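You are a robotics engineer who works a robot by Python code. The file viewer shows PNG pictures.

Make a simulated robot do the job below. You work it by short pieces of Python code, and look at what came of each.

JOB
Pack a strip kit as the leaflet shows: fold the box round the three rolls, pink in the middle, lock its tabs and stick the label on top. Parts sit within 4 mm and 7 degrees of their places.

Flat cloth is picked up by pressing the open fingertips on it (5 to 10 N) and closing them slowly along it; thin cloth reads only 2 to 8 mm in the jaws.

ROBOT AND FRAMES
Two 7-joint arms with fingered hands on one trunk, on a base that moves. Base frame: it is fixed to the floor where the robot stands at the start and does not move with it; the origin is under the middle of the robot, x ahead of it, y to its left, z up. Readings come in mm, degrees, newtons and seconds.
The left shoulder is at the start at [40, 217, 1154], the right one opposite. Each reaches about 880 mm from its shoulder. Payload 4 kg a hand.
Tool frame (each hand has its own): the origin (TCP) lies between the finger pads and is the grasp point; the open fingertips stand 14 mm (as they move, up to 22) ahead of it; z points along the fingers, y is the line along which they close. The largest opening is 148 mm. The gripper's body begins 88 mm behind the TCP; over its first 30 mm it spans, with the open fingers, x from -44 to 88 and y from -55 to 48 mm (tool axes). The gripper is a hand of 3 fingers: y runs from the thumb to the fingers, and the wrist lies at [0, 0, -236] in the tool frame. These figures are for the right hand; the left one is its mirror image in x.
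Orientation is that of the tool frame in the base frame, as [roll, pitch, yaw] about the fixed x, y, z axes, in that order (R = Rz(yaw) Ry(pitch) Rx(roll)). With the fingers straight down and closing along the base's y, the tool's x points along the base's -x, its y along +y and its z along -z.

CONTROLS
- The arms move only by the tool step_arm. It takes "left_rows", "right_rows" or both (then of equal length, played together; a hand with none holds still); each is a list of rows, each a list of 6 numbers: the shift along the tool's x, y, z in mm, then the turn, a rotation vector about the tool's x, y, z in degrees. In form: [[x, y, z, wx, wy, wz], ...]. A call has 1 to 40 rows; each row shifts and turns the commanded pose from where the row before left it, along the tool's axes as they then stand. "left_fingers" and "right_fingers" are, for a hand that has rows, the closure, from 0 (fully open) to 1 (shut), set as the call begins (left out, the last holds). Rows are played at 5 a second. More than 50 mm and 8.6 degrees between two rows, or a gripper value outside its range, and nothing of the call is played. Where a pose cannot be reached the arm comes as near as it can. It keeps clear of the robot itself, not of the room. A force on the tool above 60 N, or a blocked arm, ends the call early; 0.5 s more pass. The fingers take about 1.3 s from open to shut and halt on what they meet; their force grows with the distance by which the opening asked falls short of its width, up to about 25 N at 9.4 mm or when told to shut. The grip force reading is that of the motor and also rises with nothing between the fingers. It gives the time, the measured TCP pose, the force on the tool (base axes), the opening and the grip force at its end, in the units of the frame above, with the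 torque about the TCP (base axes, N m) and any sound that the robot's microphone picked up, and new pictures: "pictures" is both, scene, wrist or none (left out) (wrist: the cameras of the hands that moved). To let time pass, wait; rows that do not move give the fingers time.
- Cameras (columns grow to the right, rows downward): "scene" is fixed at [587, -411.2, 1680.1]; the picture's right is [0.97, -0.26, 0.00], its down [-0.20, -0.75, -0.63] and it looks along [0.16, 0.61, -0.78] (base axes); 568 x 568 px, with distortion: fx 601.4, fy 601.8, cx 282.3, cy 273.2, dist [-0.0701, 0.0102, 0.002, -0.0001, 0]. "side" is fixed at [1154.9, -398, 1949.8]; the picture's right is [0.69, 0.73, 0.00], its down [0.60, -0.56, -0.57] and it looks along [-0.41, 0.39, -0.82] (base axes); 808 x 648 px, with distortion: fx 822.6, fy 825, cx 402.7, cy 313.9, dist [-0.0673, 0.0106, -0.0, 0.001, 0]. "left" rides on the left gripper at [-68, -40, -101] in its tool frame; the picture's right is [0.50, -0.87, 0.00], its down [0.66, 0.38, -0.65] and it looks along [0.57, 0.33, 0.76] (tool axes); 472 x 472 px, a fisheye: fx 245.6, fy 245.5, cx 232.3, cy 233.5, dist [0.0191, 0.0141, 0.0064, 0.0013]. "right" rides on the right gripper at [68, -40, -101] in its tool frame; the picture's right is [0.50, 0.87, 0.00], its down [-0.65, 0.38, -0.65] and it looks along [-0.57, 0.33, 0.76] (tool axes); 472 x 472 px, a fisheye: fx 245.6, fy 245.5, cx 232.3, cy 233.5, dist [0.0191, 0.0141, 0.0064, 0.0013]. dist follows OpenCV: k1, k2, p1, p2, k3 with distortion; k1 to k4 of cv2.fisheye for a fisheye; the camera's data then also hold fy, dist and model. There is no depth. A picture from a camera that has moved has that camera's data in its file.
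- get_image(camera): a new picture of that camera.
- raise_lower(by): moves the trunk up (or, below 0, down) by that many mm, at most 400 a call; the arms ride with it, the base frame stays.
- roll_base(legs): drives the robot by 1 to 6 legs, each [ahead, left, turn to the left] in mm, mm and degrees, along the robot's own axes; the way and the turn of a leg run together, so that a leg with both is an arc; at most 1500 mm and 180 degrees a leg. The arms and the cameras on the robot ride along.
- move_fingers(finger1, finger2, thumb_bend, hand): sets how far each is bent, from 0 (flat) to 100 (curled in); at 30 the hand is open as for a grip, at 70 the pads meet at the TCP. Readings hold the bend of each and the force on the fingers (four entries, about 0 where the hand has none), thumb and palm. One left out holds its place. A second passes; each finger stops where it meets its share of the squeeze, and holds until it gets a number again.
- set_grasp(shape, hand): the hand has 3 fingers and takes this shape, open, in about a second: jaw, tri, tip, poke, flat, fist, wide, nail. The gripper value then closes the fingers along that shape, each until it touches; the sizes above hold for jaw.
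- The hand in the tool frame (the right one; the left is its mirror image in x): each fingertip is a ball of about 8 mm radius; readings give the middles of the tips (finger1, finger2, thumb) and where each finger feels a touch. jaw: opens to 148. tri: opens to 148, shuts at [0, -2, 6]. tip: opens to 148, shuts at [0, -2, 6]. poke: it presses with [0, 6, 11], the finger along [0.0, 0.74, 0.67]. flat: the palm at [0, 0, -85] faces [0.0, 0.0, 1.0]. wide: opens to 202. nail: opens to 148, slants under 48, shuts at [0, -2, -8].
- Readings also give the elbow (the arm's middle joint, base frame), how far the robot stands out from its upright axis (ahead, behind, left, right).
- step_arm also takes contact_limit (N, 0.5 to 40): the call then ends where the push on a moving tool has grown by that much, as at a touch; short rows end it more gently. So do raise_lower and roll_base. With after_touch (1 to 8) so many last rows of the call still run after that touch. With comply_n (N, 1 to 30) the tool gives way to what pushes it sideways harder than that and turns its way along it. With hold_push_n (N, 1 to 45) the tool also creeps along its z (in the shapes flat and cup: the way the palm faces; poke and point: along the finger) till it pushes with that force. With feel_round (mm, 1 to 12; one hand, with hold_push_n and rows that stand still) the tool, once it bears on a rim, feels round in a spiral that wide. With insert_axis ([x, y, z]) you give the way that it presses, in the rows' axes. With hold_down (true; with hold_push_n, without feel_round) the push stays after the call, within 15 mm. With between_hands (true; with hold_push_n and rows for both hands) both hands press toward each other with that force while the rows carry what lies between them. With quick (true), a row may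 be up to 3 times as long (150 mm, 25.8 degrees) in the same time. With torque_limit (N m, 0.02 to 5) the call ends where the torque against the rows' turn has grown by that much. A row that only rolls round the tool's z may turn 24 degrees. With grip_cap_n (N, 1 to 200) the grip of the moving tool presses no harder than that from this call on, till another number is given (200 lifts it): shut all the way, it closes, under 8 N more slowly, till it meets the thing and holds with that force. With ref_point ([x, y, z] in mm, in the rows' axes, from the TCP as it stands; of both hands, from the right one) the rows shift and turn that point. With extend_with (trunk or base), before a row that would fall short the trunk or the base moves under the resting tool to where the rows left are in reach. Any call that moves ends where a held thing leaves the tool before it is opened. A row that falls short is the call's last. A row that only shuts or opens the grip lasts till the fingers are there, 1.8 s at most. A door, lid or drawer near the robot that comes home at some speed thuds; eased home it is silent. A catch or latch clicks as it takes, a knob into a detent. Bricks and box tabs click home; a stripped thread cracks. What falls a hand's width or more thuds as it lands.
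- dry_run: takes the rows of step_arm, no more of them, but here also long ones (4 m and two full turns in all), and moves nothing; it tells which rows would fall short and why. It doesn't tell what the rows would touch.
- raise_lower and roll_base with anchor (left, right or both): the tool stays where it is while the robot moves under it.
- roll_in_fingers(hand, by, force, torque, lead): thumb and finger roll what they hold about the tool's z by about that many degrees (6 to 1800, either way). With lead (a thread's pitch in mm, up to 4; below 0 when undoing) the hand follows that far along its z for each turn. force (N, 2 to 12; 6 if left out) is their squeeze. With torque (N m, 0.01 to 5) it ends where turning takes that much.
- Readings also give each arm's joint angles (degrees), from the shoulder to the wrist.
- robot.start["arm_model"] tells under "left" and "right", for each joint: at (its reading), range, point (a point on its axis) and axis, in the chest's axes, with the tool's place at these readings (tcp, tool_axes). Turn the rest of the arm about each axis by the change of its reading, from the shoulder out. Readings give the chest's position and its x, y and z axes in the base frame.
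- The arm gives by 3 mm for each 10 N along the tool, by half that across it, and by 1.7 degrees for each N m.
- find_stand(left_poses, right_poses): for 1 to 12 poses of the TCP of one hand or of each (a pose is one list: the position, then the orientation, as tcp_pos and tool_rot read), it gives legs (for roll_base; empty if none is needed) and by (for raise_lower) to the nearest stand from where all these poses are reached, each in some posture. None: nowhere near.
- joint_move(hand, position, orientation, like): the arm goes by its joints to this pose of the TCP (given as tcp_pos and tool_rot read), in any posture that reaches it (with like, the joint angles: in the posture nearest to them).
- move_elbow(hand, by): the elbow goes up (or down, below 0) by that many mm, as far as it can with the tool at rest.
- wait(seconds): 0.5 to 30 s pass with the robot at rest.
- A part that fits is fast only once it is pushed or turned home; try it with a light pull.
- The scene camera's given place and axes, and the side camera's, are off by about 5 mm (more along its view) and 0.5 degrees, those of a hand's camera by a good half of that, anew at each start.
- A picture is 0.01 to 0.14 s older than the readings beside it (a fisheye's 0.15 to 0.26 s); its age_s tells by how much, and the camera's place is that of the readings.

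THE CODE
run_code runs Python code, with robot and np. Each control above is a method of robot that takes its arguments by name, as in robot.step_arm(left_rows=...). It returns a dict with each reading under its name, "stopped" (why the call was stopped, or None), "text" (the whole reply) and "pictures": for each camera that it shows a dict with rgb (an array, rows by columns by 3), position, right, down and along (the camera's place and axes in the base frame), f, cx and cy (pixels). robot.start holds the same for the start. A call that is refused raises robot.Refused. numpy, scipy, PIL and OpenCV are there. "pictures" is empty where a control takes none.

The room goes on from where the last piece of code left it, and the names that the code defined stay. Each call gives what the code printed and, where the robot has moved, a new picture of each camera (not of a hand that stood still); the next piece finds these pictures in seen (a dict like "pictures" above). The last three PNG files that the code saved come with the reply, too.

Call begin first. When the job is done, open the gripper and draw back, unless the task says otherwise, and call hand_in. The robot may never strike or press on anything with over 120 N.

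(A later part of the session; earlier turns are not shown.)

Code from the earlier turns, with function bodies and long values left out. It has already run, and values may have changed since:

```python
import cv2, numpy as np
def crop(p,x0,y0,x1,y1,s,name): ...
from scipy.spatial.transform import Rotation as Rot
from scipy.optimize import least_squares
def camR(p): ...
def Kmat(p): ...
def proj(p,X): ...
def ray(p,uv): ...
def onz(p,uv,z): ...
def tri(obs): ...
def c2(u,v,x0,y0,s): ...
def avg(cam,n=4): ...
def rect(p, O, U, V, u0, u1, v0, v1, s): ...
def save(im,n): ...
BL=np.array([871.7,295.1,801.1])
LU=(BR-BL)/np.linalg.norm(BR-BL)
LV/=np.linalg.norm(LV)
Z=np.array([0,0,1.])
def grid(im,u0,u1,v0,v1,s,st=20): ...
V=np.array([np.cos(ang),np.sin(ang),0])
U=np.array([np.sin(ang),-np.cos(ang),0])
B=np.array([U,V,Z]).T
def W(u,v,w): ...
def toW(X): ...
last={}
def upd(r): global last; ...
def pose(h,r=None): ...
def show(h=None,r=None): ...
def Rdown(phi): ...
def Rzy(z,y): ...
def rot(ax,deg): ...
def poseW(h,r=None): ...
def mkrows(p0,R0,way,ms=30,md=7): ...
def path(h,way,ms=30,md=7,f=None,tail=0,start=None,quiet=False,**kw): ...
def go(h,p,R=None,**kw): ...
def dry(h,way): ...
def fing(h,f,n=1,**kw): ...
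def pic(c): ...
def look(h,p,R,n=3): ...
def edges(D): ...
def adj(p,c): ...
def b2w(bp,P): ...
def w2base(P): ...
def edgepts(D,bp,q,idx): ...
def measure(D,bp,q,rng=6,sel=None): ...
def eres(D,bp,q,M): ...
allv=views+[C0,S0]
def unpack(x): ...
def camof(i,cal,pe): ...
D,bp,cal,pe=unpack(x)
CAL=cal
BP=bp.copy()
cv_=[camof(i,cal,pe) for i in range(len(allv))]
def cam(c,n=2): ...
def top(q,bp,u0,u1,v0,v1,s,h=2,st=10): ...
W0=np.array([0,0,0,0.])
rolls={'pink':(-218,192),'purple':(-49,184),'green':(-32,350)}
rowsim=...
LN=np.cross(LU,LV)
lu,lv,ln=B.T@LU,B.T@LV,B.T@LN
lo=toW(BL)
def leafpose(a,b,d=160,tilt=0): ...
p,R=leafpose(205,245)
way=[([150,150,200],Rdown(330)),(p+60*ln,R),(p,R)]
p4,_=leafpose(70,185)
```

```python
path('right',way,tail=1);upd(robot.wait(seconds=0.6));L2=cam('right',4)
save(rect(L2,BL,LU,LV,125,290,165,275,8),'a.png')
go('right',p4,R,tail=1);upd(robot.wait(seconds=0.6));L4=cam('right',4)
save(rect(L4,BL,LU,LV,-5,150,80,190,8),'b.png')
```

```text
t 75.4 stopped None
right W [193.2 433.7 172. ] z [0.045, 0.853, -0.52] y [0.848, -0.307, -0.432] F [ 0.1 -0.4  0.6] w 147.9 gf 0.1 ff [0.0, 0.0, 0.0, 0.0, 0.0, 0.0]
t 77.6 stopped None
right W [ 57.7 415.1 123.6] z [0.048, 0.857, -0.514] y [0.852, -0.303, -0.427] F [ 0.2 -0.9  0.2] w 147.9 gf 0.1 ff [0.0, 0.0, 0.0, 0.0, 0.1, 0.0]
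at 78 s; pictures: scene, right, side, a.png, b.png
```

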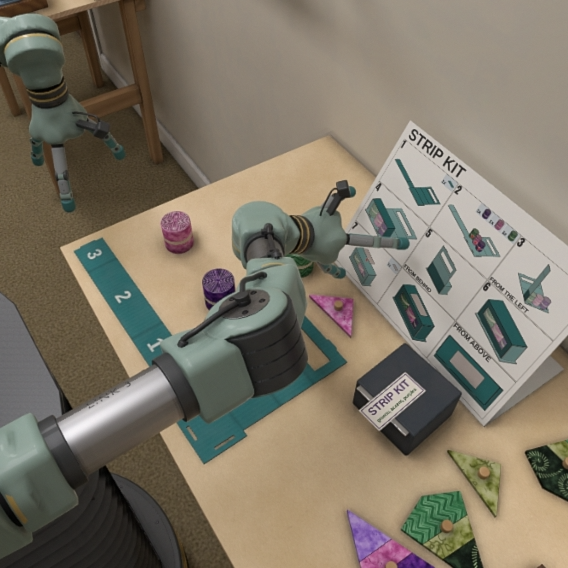

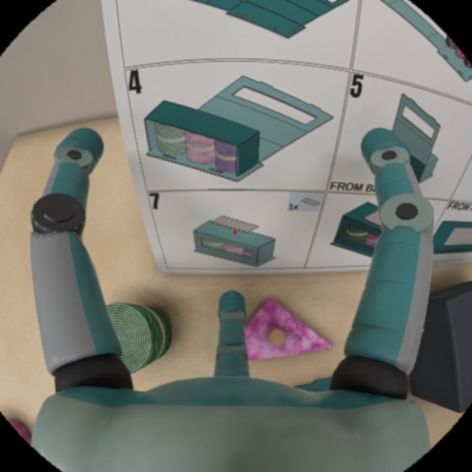

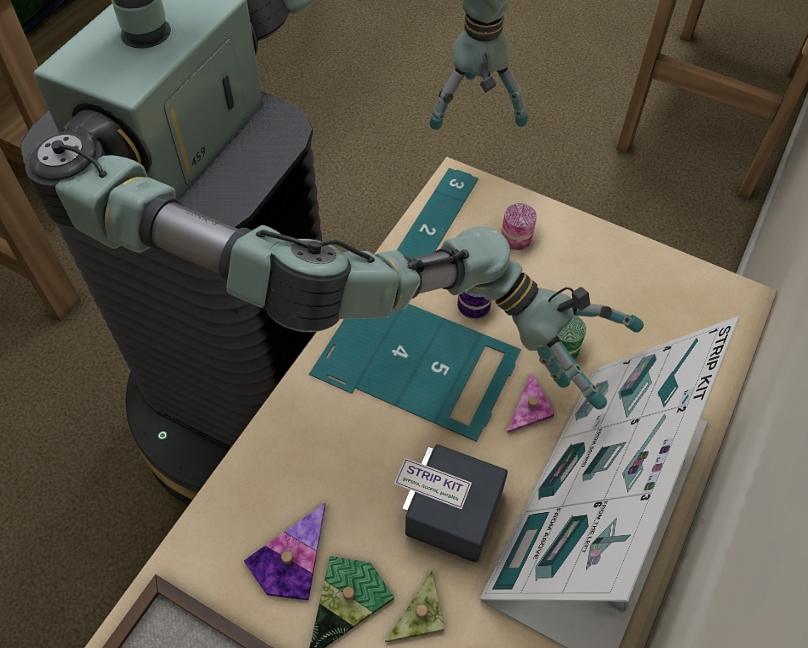

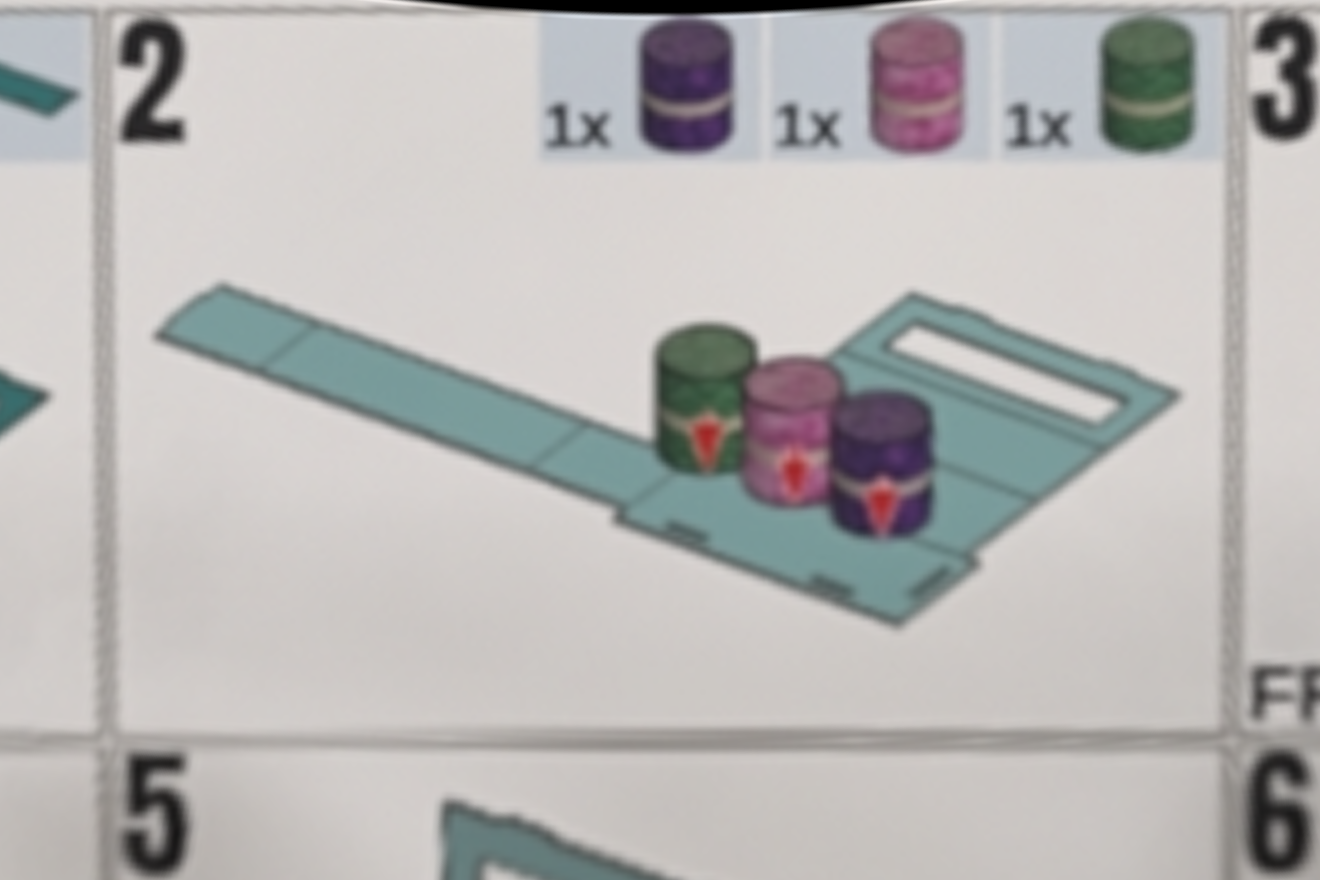

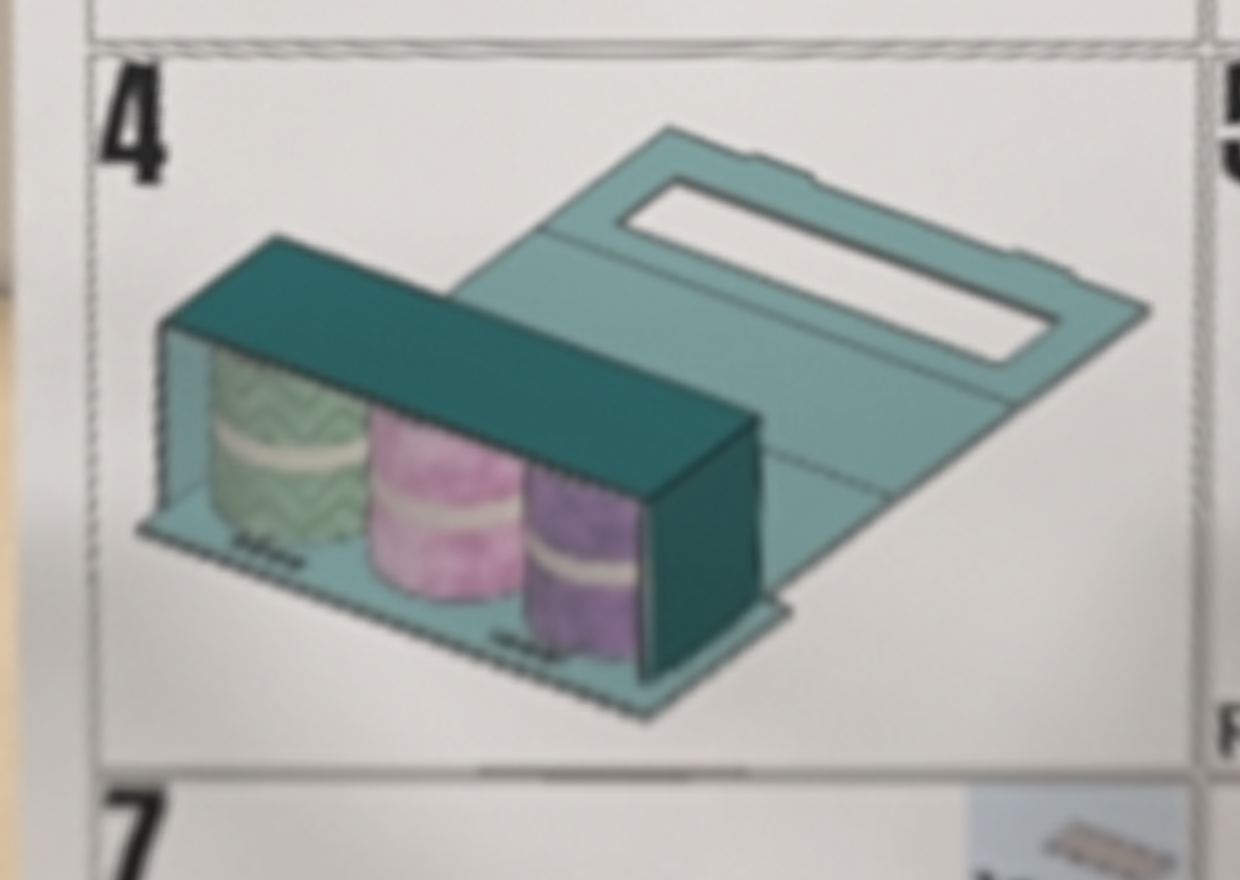

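```python
def fine(h,p,R=None,tol=0.8,n=3,**kw):
    for i in range(n):
        upd(robot.wait(seconds=0.5))
        pc,Rc=poseW(h);e=np.linalg.norm(pc-p);ea=0 if R is None else np.degrees(Rot.from_matrix(Rc.T@R).magnitude())
        if e<tol and ea<0.5: break
        go(h,p,R,quiet=True,tail=1,**kw)
    show(h)
path('right',[(p4+80*ln+np.array([0,0,30]),R),([200,200,220],Rdown(330)),([430,-20,220],Rdown(300))])
go('left',[-216.5,194,120],Rdown(210),f=0.35)
fine('left',[-216.5,194,95],Rdown(210))
print(last['left_fingertips'])
def ov(q,segs,s=2.5,box=None,col=(255,255,0)):
    im=q['rgb']
    if box is None: box=(0,0,im.shape[1],im.shape[0])
    im=cv2.resize(im[box[1]:box[3],box[0]:box[2]],None,fx=s,fy=s,interpolation=cv2.INTER_CUBIC)
    for P_ in segs:
        uv=(proj(q,w2base(P_))-np.array(box[:2])+.5)*s-.5
        for a in uv: cv2.circle(im,(int(round(a[0])),int(round(a[1]))),1,col,-1)
    return im
def circ(u,v,w,r=27.5,n=36):
    a=np.linspace(0,2*np.pi,n,endpoint=False);return np.c_[u+r*np.cos(a),v+r*np.sin(a),w+0*a]
save(ov(cam('left'),[circ(-216.5,194,64)]),'a.png')
```

```text
t 84.1 stopped None
right W [429.5 -18.5 218. ] z [-0.0, 0.004, -1.0] y [0.506, -0.863, -0.003] F [0.4 0.2 1. ] w 147.9 gf 0.0 ff [0.1, 0.0, 0.1, 0.1, 0.0, 0.0]
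t 86.4 stopped None
left W [-213.8  190.3  122.8] z [0.003, -0.002, -1.0] y [-0.865, -0.502, -0.002] F [-0.6  0.   0.3] w 94.4 gf 0.0 ff [0.1, 0.1, 0.1, 0.1, 0.0, 0.1]
t 90.0 stopped None
left W [-215.   195.7   95.3] z [0.002, -0.007, -1.0] y [-0.867, -0.498, 0.002] F [-1.2 -0.1 -0.2] w 94.4 gf 0.1 ff [0.0, 0.0, 0.0, 0.0, 0.0, 0.1]
[[-47.8, 28.4, 5.3], [48.3, 27.6, 5.6], [-0.2, -55.4, 5.8]]
at 90 s; pictures: scene, right, left, side, a.png
```

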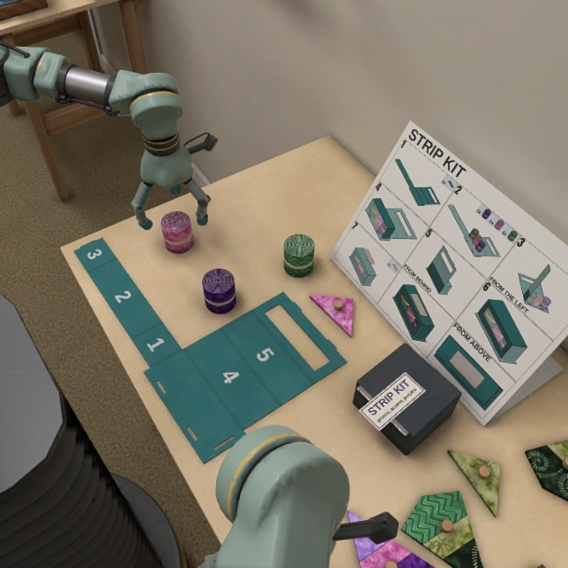

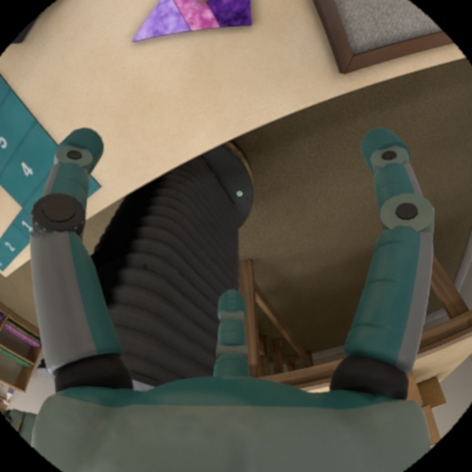

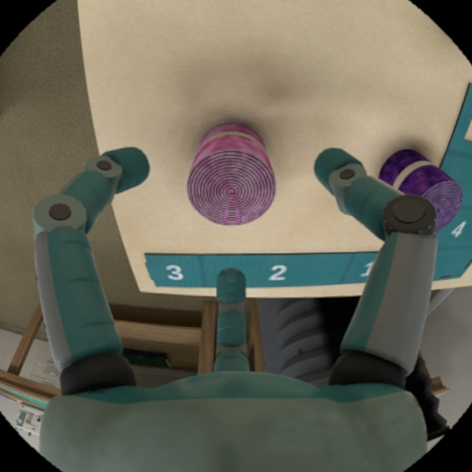

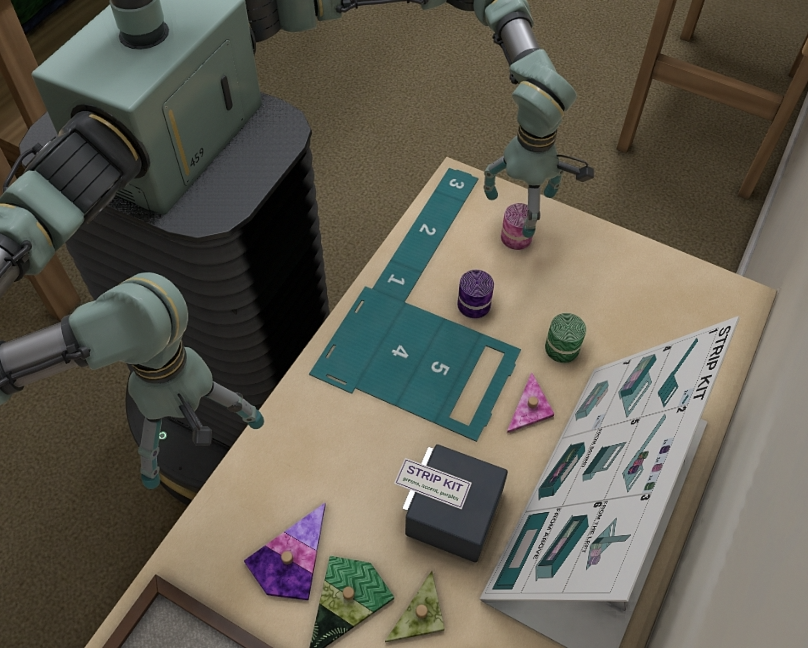

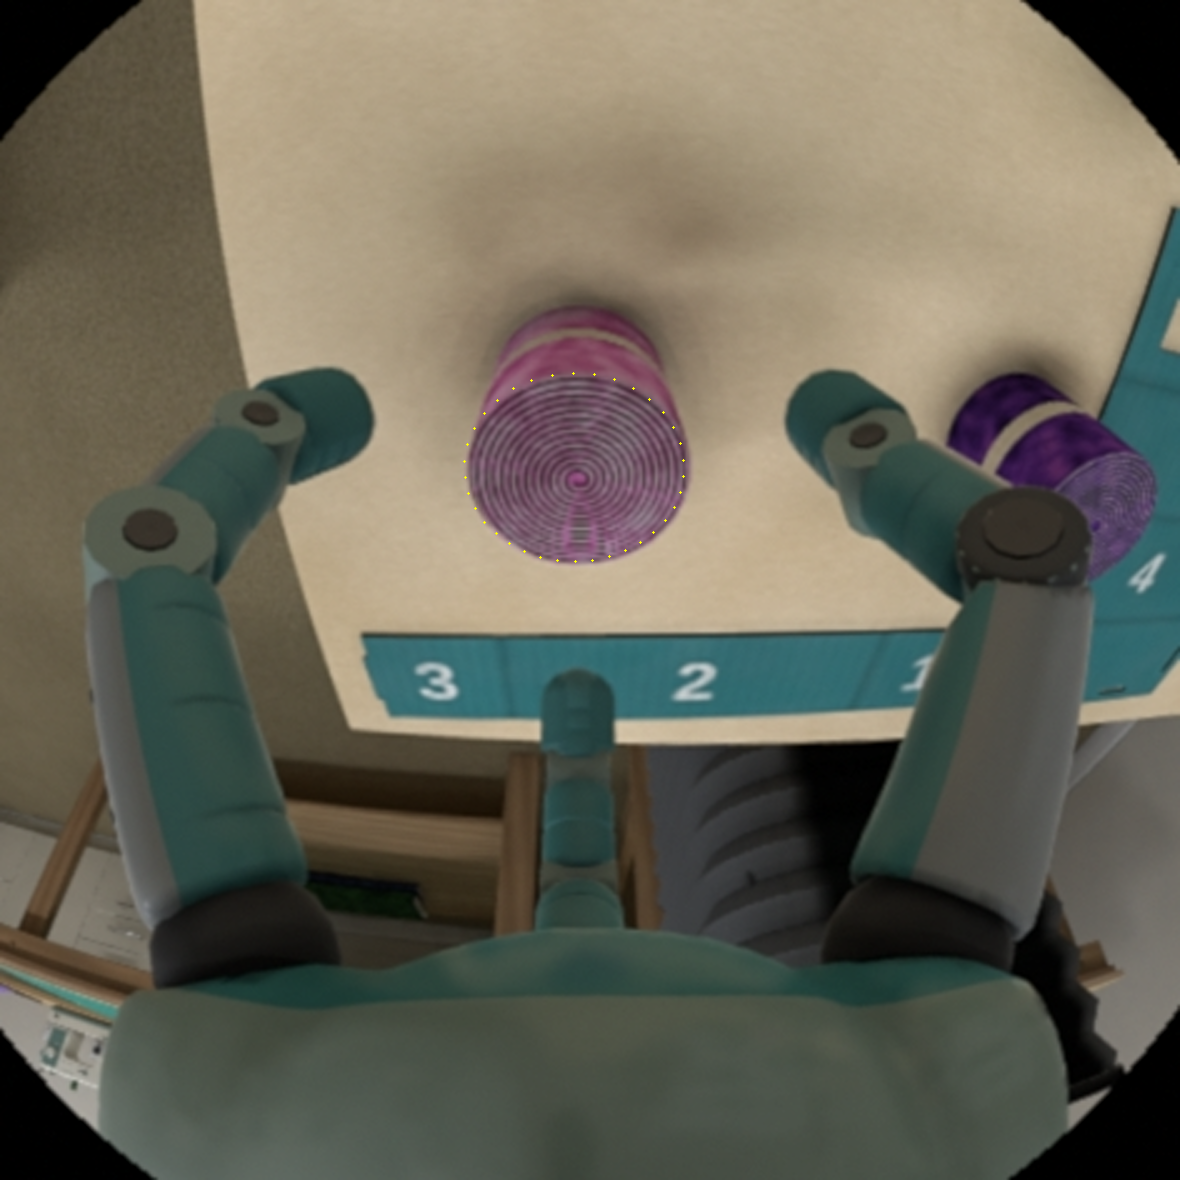

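```python
def spot(q,X,h,r=5):
    # centre of the roll's plain core, by local colour saturation
    s=6;im=rect(q,W(X[0],X[1],h),U,V,-r,r,-r,r,s).astype(float)
    g=cv2.GaussianBlur(im[...,0]+im[...,2]-2*im[...,1],(0,0),1.3*s);j,i=np.unravel_index(np.argmax(g),g.shape)
    return np.array([X[0]-r+i/s,X[1]+r-j/s])
for k,row in enumerate([[10,0,0],[-10,0,0],[0,10,0],[0,-10,0],[2,0,0],[2,0,0],[-2,0,0],[-2,0,0],[0,0,-10],[0,0,10]]):
    r=upd(robot.step_arm(left_rows=[row+[0,0,0],[0]*6]));a=poseW('left')[0]
    upd(robot.wait(seconds=0.5));b=poseW('left')[0]
    print(row,a,b,spot(cam('left',1),(-216,194),64),np.array(last['chest position']))
```

```text
[10, 0, 0] [-212.2  186.9   96.8] [-212.3  187.    96.5] [-218.7  194.7] [ 188.5  -13.8 1159.8]
[-10, 0, 0] [-218.2  194.5   94.7] [-218.3  194.4   95. ] [-218.  196.] [ 188.6  -13.8 1159.8]
[0, 10, 0] [-226.8  191.3   95.5] [-226.6  191.6   95.5] [-219.5  194.8] [ 188.8  -14.4 1158.5]
[0, -10, 0] [-217.5  196.6   92.1] [-217.7  196.5   92.3] [-218.2  195. ] [ 189.3  -13.2 1159.3]
[2, 0, 0] [-217.9  194.5   93.8] [-217.8  194.4   93.7] [-221.   194.3] [ 189.3  -13.2 1159.3]
[2, 0, 0] [-215.4  193.2   94.5] [-216.5  190.7   93.1] [-221.   194.5] [ 189.2  -13.2 1159.3]
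[-2, 0, 0] [-218.2  194.3   94.3] [-218.3  194.2   94.3] [-219.3  194. ] [ 189.3  -13.2 1159.3]
[-2, 0, 0] [-218.2  195.8   94.5] [-218.2  195.8   94.6] [-220.   193.8] [ 189.2  -13.2 1159.3]
[0, 0, -10] [-217.6  194.4  104.2] [-217.6  194.5  104.3] [-217.3  195.5] [ 189.2  -13.2 1159.3]
[0, 0, 10] [-219.7  195.5   94.5] [-219.2  195.5   94.4] [-218.7  195. ] [ 189.3  -13.2 1159.3]
at 101 s; pictures: scene, left, side
```

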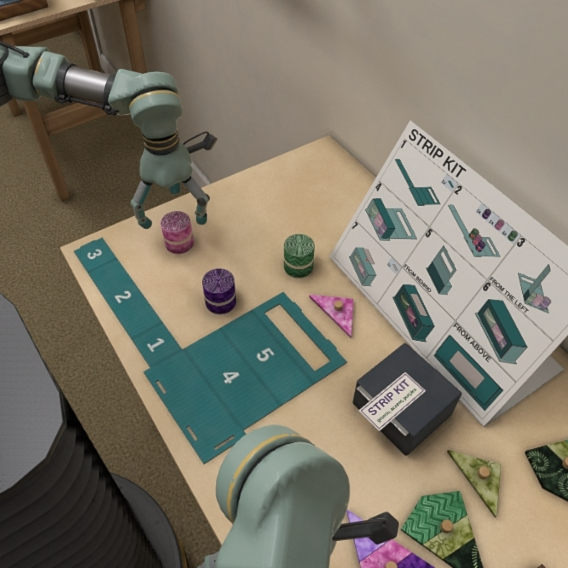

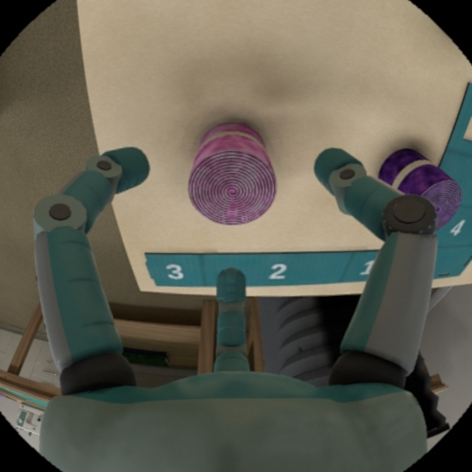

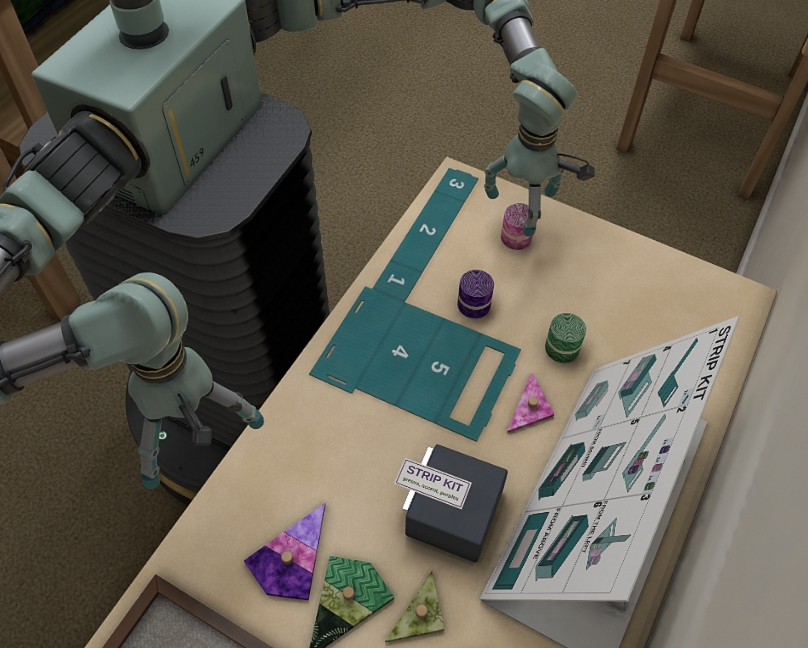

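```python
CMD={h:poseW(h) for h in('left','right')}
CMD['left']=(np.array([-218.2,195.2,94.3]),Rdown(210))
def blend(h,g=0.25,force=False):
    p,R=CMD[h];pm,Rm=poseW(h);rv=Rot.from_matrix(R.T@Rm).as_rotvec()
    if force or np.linalg.norm(pm-p)>7 or np.degrees(np.linalg.norm(rv))>3:
        if not force: print('  !! pose differs',h,pm-p,np.degrees(rv))
        CMD[h]=(pm,Rm)
    else: CMD[h]=(p+g*(pm-p),R@Rot.from_rotvec(g*rv).as_matrix())
def path(h,way,ms=30,md=7,f=None,tail=1,quiet=False,g=0.25,**kw):
    p0,R0=CMD[h]
    rows=mkrows(p0,R0,way,ms,md)+[[0.]*6]*tail
    Rl=R0
    for _,R_ in way:
        if R_ is not None: Rl=R_
    while rows:
        a={h+'_rows':rows[:40]};rows=rows[40:]
        if f is not None: a[h+'_fingers']=f
        r=upd(robot.step_arm(**a,**kw))
        if r['stopped']: break
    CMD[h]=(np.array(way[-1][0],float),Rl)
    if r['stopped'] or 'hold_push_n' in kw: blend(h,force=True)
    else: blend(h,g)
    if not quiet or r['stopped']: show(h)
    return r
def rel(h,d,**kw): return go(h,CMD[h][0]+np.array(d,float),None,**kw)
def dry(h,way):
    p0,R0=CMD[h];rows=mkrows(p0,R0,way,200,40)
    return robot.dry_run(**{h+'_rows':rows})['text'].split('\n')[0]
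def tipsW(h):
    p,R=poseW(h);return np.array(last[h+'_fingertips'])@R.T+p
go('left',[-216.2,194,48],Rdown(210),ms=15)
r=fing('left',1.0,grip_cap_n=8);show('left');print(r['text'])
rel('left',[0,0,15],ms=5);upd(robot.wait(seconds=1));print(last['left_mean force'])
rel('left',[0,0,75],ms=15)
```

```text
t 102.0 stopped None
left W [-217.4  194.    49.4] z [0.004, -0.004, -1.0] y [-0.867, -0.498, -0.002] F [-0.3 -0.4 -0.1] w 94.4 gf 0.1 ff [0.0, 0.1, 0.0, 0.0, 0.0, 0.0]
t 104.1 stopped None
left W [-217.6  193.8   49.3] z [0.004, -0.004, -1.0] y [-0.867, -0.498, -0.002] F [ 0.5  0.  -0.1] w 52.9 gf 7.8 ff [4.3, 4.7, 0.0, 0.0, 4.7, 0.1]
time: 104.1
left_tcp_pos: [595.9, 408.1, 849.3]
left_tool_rot: [-179.9, -0.3, -129.4]
left_wrist_force: [0.2, -0.5, -0.1]
left_mean force: [0.11, 0.14, -0.01]
left_torque: [0.02, 0.0, 0.0]
left_grip_width: 52.9
left_finger_force: 7.8
left_shape: jaw
left_bend: [56.0, 55.0, 56.0]
left_finger forces: [4.3, 4.7, 0.0, 0.0, 4.7, 0.1]
left_fingertips: [[-30.6, 17.4, 6.3], [31.0, 17.2, 6.5], [-0.3, -32.8, 5.9]]
left_touch: [[-25.8, 13.9, 6.5], [25.1, 14.9, 6.1], [1.5, -27.6, 5.5]]
left_joint angles: [86.8, 42.2, -98.4, 90.6, -121.0, 95.0, -39.7]
left_elbow: [338.2, 509.9, 1140.2]
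right_tcp_pos: [626.9, -272.1, 1018.4]
right_tool_rot: [-179.8, -0.1, -38.9]
right_wrist_force: [-0.9, 0.4, -0.3]
right_mean force: [0.01, 0.0, -0.18]
right_torque: [-0.01, -0.01, 0.0]
right_grip_width: 147.9
right_finger_force: 0.0
right_shape: jaw
right_bend: [30.0, 30.0, 30.0]
right_finger forces: [0.1, 0.1, 0.0, 0.0, 0.1, 0.0]
right_fingertips: [[70.7, 40.8, 5.8], [-71.2, 41.3, 6.1], [-0.3, -81.7, 6.1]]
right_joint angles: [138.3, 80.8, -122.5, 128.2, -116.4, 120.4, -25.6]
right_elbow: [485.2, -514.4, 1212.6]
left joints allow a turn about the tool's z of: [140.0, -240.0]
trunk travel left (down, up): [-330.0, 176.0]
robot x, y, heading: [184.3, -13.8, 20.3]
stands out: [645.0, 276.0, 511.0, 645.0]
chest position: [189.3, -13.1, 1159.3]
chest axes: [[0.9364, 0.351, -0.0039], [-0.351, 0.9364, 0.0006], [0.0038, 0.0008, 1.0]]
t 105.1 stopped None
left W [-216.6  193.8   62.9] z [0.004, -0.004, -1.0] y [-0.867, -0.498, -0.002] F [ 0.3 -0.3 -0.5] w 52.0 gf 7.6 ff [6.5, 7.0, 0.0, 0.0, 6.4, 0.0]
[0.05, 0.05, -0.78]
t 107.6 stopped None
left W [-216.3  195.3  137.8] z [0.006, -0.003, -1.0] y [-0.867, -0.499, -0.003] F [ 0.3  0.5 -0.4] w 51.8 gf 7.6 ff [6.3, 7.1, 0.1, 0.1, 7.0, 0.1]
at 108 s; pictures: scene, left, side
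```

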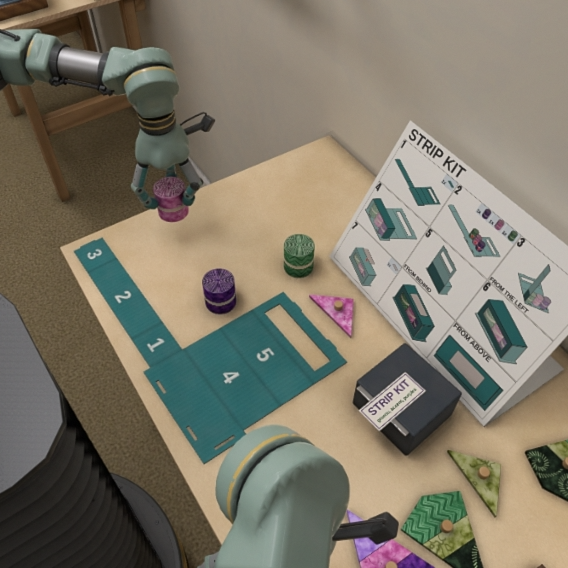

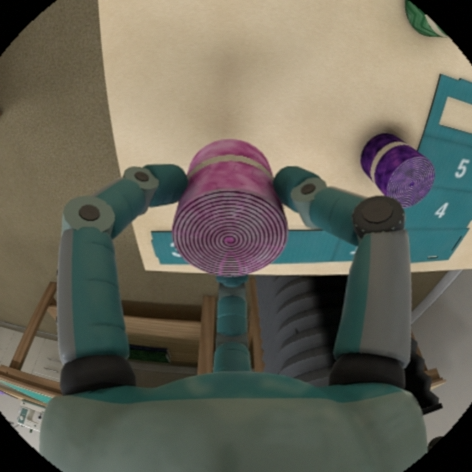

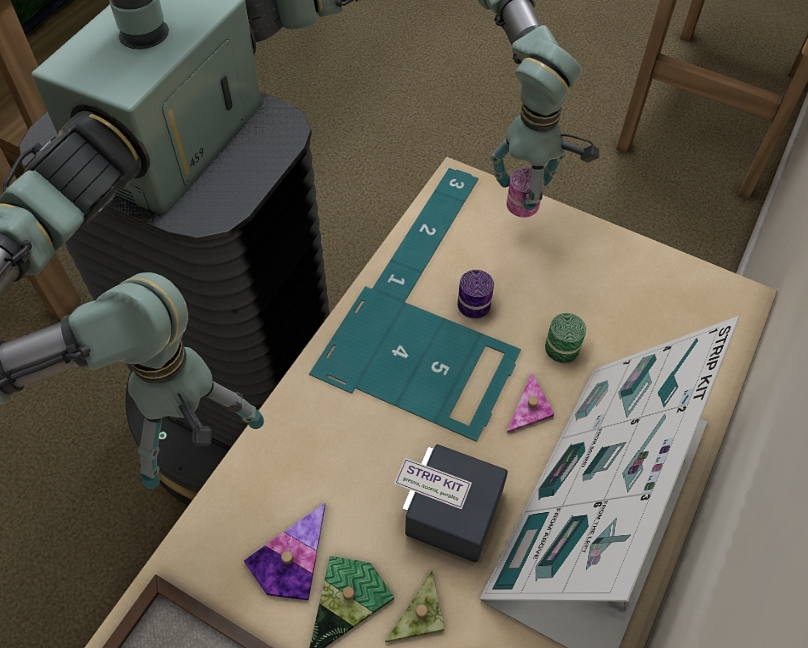

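```python
def fitblank(q,bp0=None,sel=None,rngs=(6,3,2),freez=True,verbose=True):
    bp=np.array(BP if bp0 is None else bp0,float);b0=bp.copy()
    qs=q if isinstance(q,list) else [q]
    for rng in rngs:
        Ms=[measure(D,bp,q,rng,sel) for q in qs]
        s=least_squares(lambda b:np.r_[np.concatenate([eres(D,b,q,M)/.4 for q,M in zip(qs,Ms) if len(M)]),(b[3]+0.2)/(1.0 if freez else .01),(b[:3]-b0[:3])/30],bp,loss='soft_l1');bp=s.x
    if verbose: print('blank',np.round(bp,2).tolist(),'n',[len(M) for M in Ms],'rms',round(float(np.std(s.fun))*.4,2))
    return bp
tgt=b2w(BP,[92.5,44.6,0])[0]
path('left',[([tgt[0],tgt[1],138],None),([tgt[0],tgt[1],58],None)],ms=20)
upd(robot.wait(seconds=0.6));q=cam('left');bq=fitblank(q)
pt=poseW('left')[0];hh=pt[2]+64-48.5
save(top(q,bq,40,150,-5,95,8,h=hh-bq[3],st=5),'a.png');print(hh)
```

```text
t 112.7 stopped None
left W [92.6 46.2 56.3] z [0.004, -0.004, -1.0] y [-0.867, -0.498, -0.002] F [ 0.4 -0.5 -1. ] w 52.7 gf 8.0 ff [7.1, 6.7, 0.0, 0.1, 7.4, 0.0]
blank [2.81, 0.21, 0.08, -0.01] n [65] rms 0.1
72.10000000000002
at 113 s; pictures: scene, left, side, a.png
```

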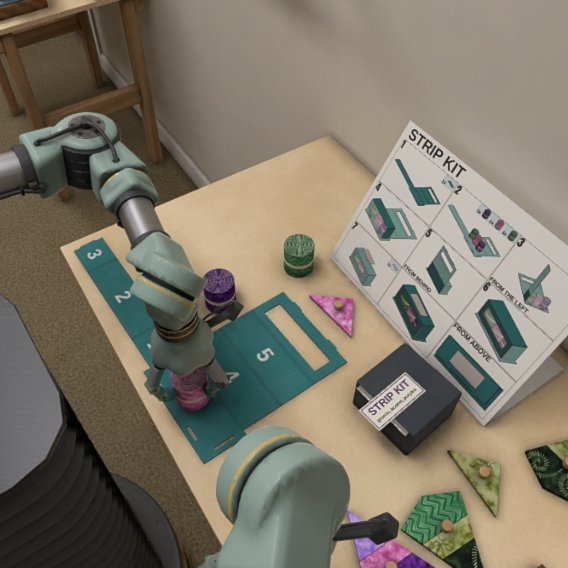

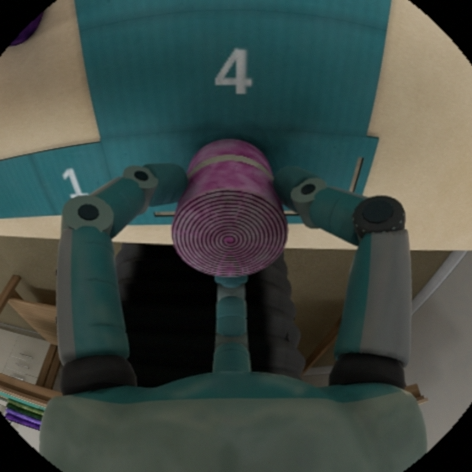

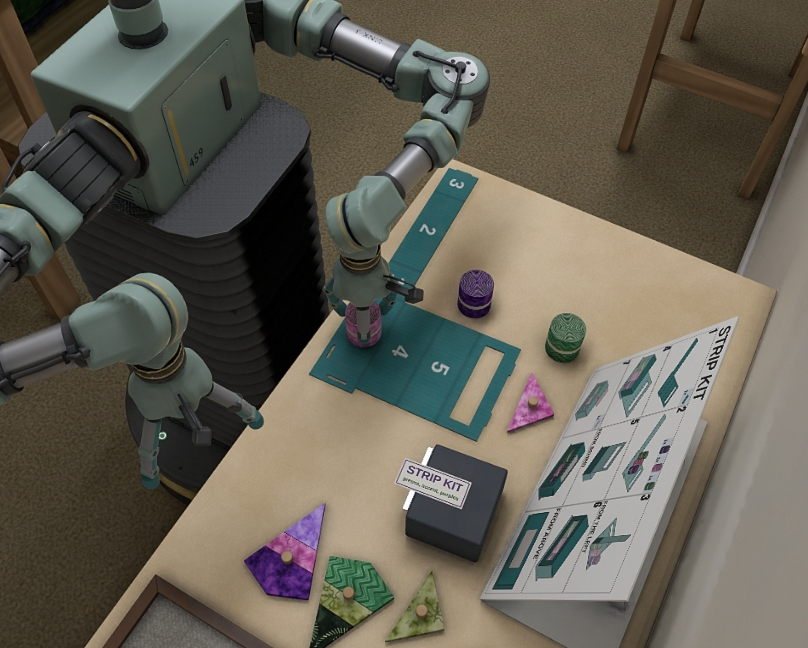

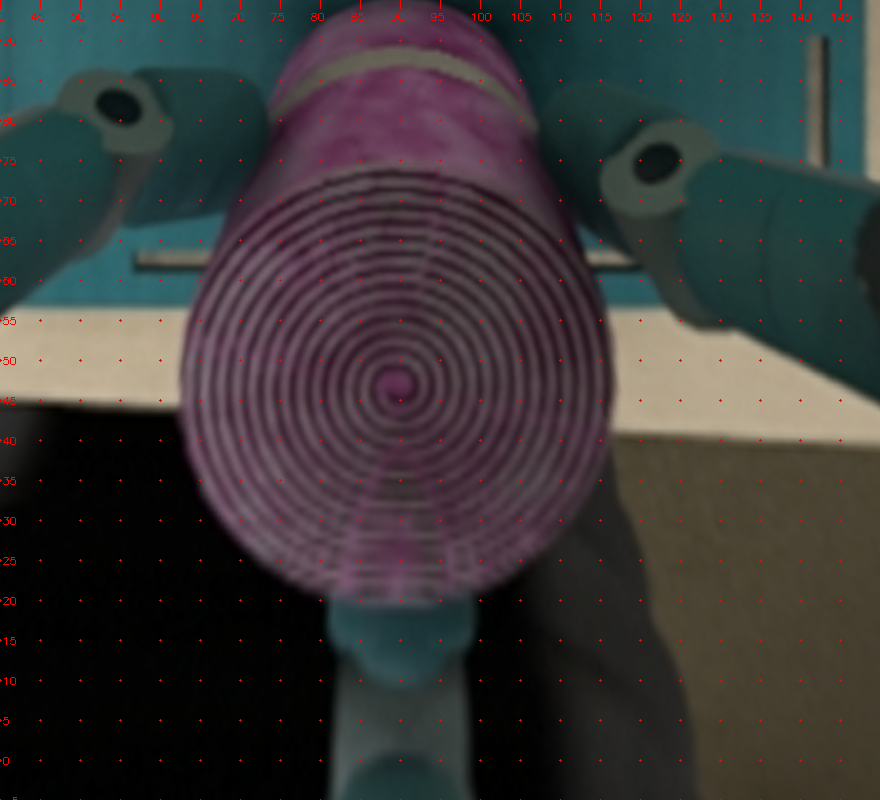

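```python
rel('left',[2.9,-1.7,-3],g=0)
rel('left',[0,0,-9],ms=1,contact_limit=2.0,tail=0)
upd(robot.wait(seconds=0.6));print(last['left_mean force'])
q=cam('left');bq=fitblank(q)
save(top(q,bq,40,150,-5,95,8,h=66,st=5),'a.png')
```

```text
t 114.2 stopped None
left W [96.8 43.8 53.3] z [0.004, -0.004, -1.0] y [-0.867, -0.498, -0.002] F [ 0.3  0.6 -0.1] w 52.7 gf 8.2 ff [6.9, 6.9, 0.0, 0.1, 7.5, 0.0]
t 115.7 stopped stopped in row 5 (left hand): the force on the tool changed by as much as was asked; the commanded pose now lies on the row's line, as far along as the tool got
left W [96.8 43.8 51.5] z [0.004, -0.004, -1.0] y [-0.867, -0.498, -0.002] F [-0.5 -0.2  0.9] w 53.0 gf 7.9 ff [7.0, 7.1, 0.1, 0.1, 7.4, 0.0]
[-0.24, 0.32, 0.84]
blank [2.34, 0.06, -0.0, -0.65] n [64] rms 0.48
at 116 s; pictures: scene, left, side, a.png
```

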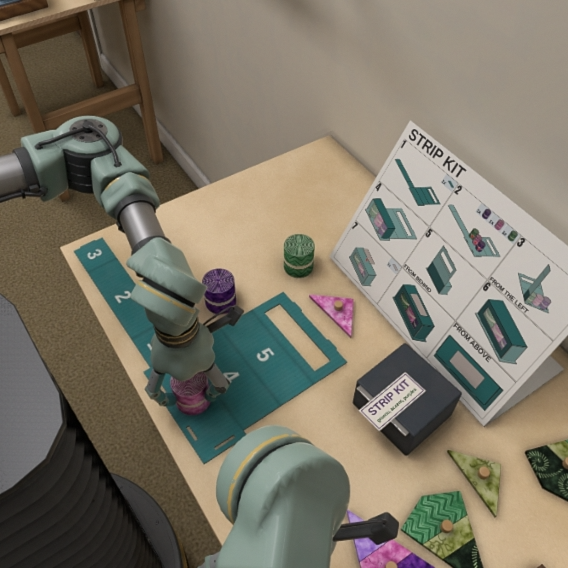

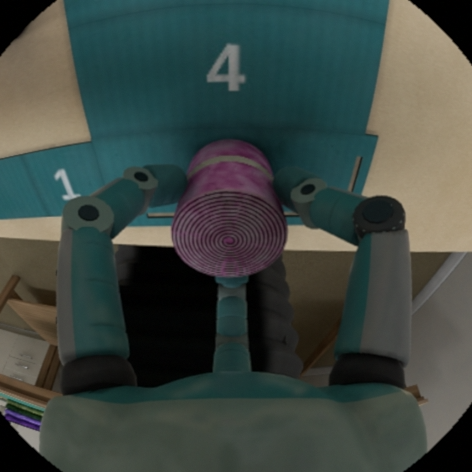

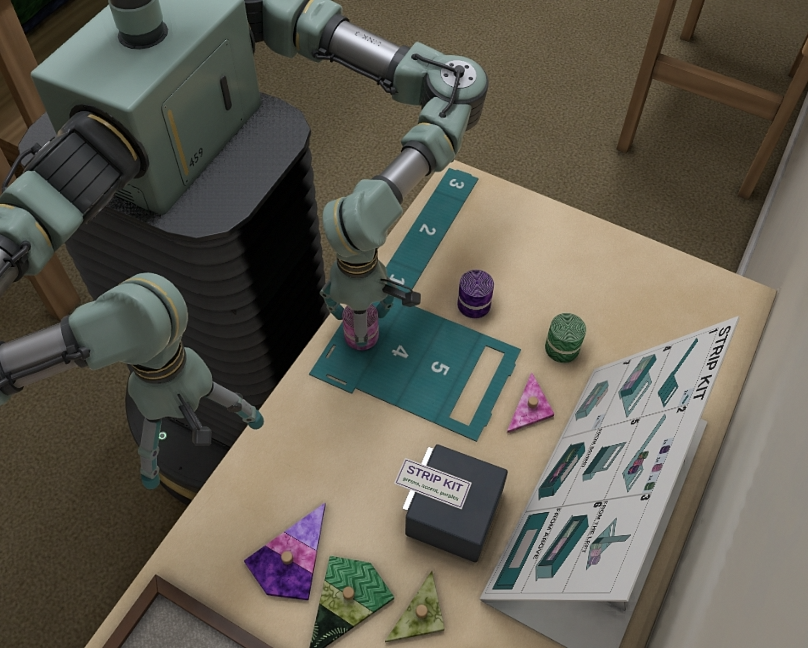

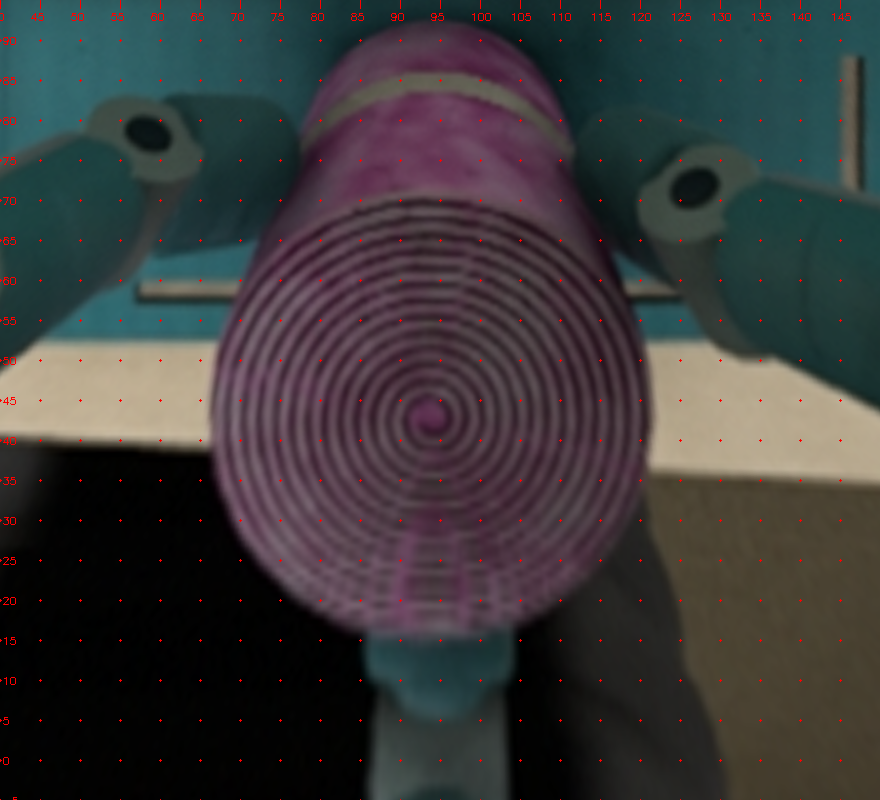

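```python
path('left',[(CMD['left'][0]+[0,0,2],None),(CMD['left'][0]+[-1.2,1.3,2],None)],g=0)
rel('left',[0,0,-6],ms=1,contact_limit=1.5,tail=0)
fing('left',0.48,n=3);show('left')
rel('left',[0,0,45],ms=15)
upd(robot.wait(seconds=0.6))
q=cam('left');bq=fitblank(q)
save(top(q,bq,40,150,-5,95,8,h=66,st=5),'a.png')
path('left',[([90,45,125],None),([-46.3,184.3,125],Rdown(180)),([-46.3,184.3,95],None)],f=0.35)
upd(robot.wait(seconds=0.6));q=cam('left')
save(top(q,W0,-86,-6,144,224,8,h=64,st=5),'b.png')
```

```text
t 117.4 stopped None
left W [95.5 46.1 53.6] z [0.004, -0.004, -1.0] y [-0.867, -0.498, -0.002] F [ 0.7 -0.6  0.5] w 52.6 gf 8.4 ff [6.8, 6.6, 0.1, 0.0, 7.3, 0.0]
t 118.8 stopped stopped in row 5 (left hand): the force on the tool changed by as much as was asked; the commanded pose now lies on the row's line, as far along as the tool got
left W [97.1 45.4 52.9] z [0.004, -0.004, -1.0] y [-0.867, -0.498, -0.002] F [-0.4  0.  -0.5] w 52.6 gf 7.5 ff [7.0, 6.6, 0.0, 0.1, 7.5, 0.0]
t 120.4 stopped None
left W [96.7 45.4 52.7] z [0.004, -0.004, -1.0] y [-0.867, -0.498, -0.002] F [-0.  -0.6  0.7] w 76.1 gf 0.0 ff [0.1, 0.0, 0.1, 0.0, 0.1, 0.0]
t 121.5 stopped None
left W [94.8 45.2 99.1] z [0.006, -0.003, -1.0] y [-0.867, -0.499, -0.003] F [ 0.3 -0.3 -1.1] w 76.2 gf 0.1 ff [0.1, 0.1, 0.1, 0.1, 0.0, 0.0]
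blank [2.05, 0.11, 0.04, -1.27] n [78] rms 0.48
t 124.6 stopped None
left W [-48.8 181.9  95. ] z [-0.0, 0.003, -1.0] y [-1.0, -0.005, -0.0] F [-0.8 -0.6  0.4] w 94.8 gf 0.0 ff [0.0, 0.0, 0.0, 0.0, 0.0, 0.1]
at 125 s; pictures: scene, left, side, a.png, b.png
```

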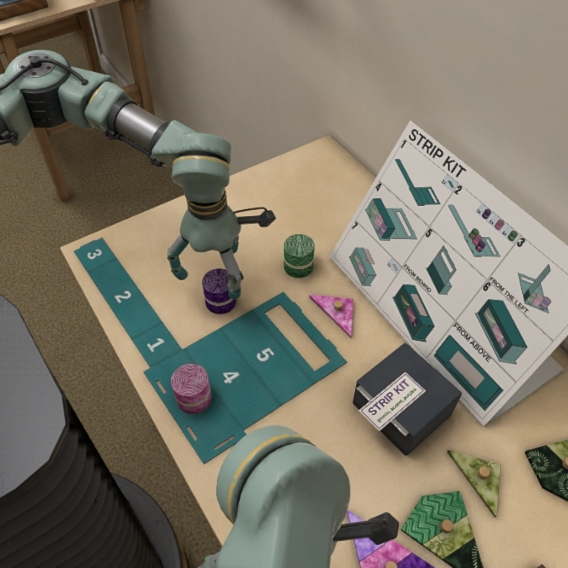

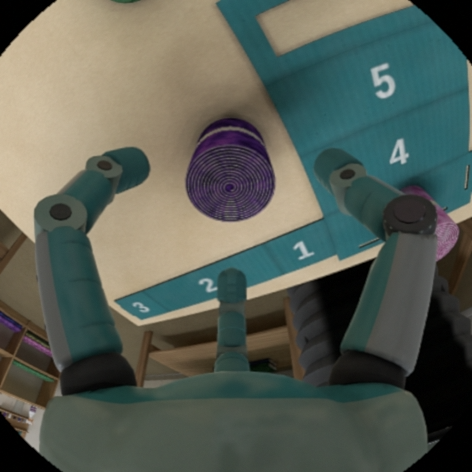

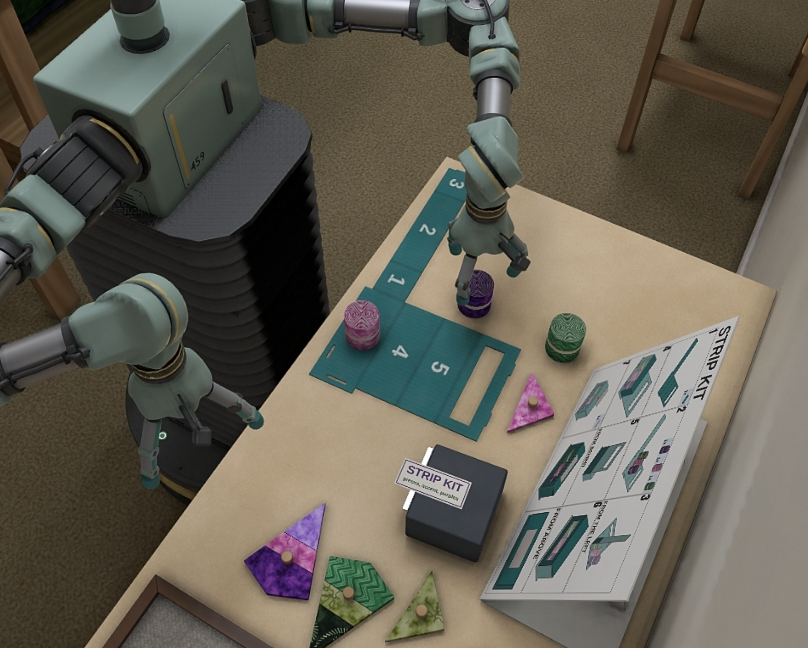

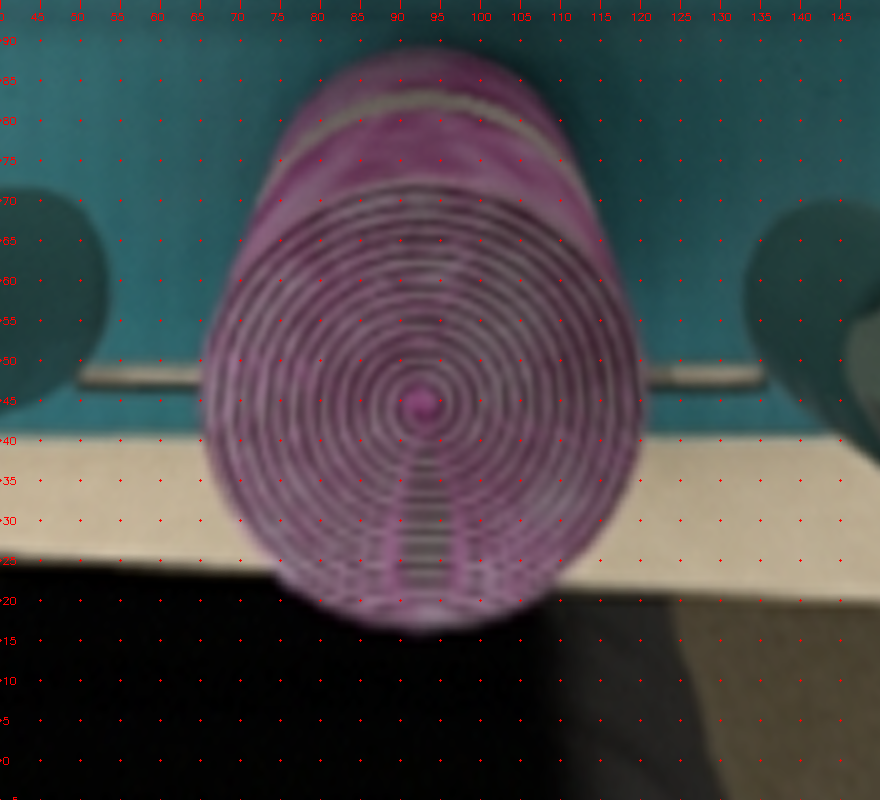

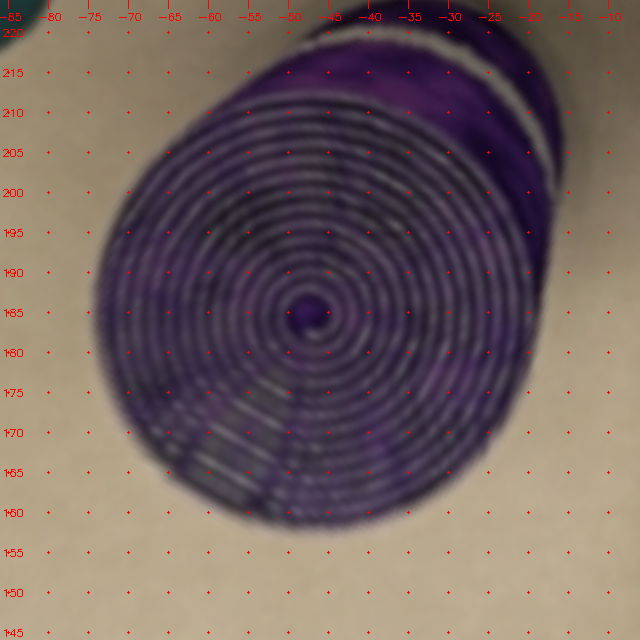

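```python
go('left',[-46.4,184.6,50],Rdown(180),ms=15)
fing('left',1.0,n=2,grip_cap_n=8);show('left')
rel('left',[0,0,15],ms=5,quiet=True)
tgt=b2w(BP,[152.8,44.6,0])[0]
path('left',[([-46.4,184.6,135],None),([tgt[0],tgt[1]+40,135],None),([tgt[0],tgt[1],130],None)],ms=22)
go('left',[tgt[0],tgt[1],57],ms=12,contact_limit=4)
upd(robot.wait(seconds=0.6));q=cam('left');bq=fitblank(q)
pt=poseW('left')[0];hh=pt[2]+64-50
save(top(q,bq,100,210,-5,95,8,h=hh-bq[3],st=5),'a.png');print(hh)
```

```text
t 126.5 stopped None
left W [-47.4 183.3  47.4] z [-0.002, -0.0, -1.0] y [-1.0, -0.005, 0.002] F [-0.5  1.   0.5] w 94.8 gf 0.0 ff [0.0, 0.0, 0.1, 0.0, 0.0, 0.0]
t 129.0 stopped None
left W [-47.3 183.5  47.7] z [-0.002, -0.0, -1.0] y [-1.0, -0.005, 0.002] F [ 1.2  0.6 -0.8] w 52.8 gf 8.3 ff [7.2, 6.6, 0.0, 0.1, 6.7, 0.0]
t 134.4 stopped None
left W [153.   44.3 129.1] z [-0.002, -0.0, -1.0] y [-1.0, -0.005, 0.002] F [-0.   0.4 -1.3] w 53.2 gf 7.7 ff [6.7, 6.9, 0.0, 0.1, 7.5, 0.0]
t 138.0 stopped None
left W [155.8  45.5  56.1] z [-0.002, -0.0, -1.0] y [-1.0, -0.005, 0.002] F [-0.3 -0.1 -0.8] w 53.1 gf 7.6 ff [7.3, 6.4, 0.1, 0.1, 7.1, 0.0]
blank [1.36, 1.31, 0.01, -0.02] n [67] rms 0.41
70.29999999999995
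at 139 s; pictures: scene, left, side, a.png
```

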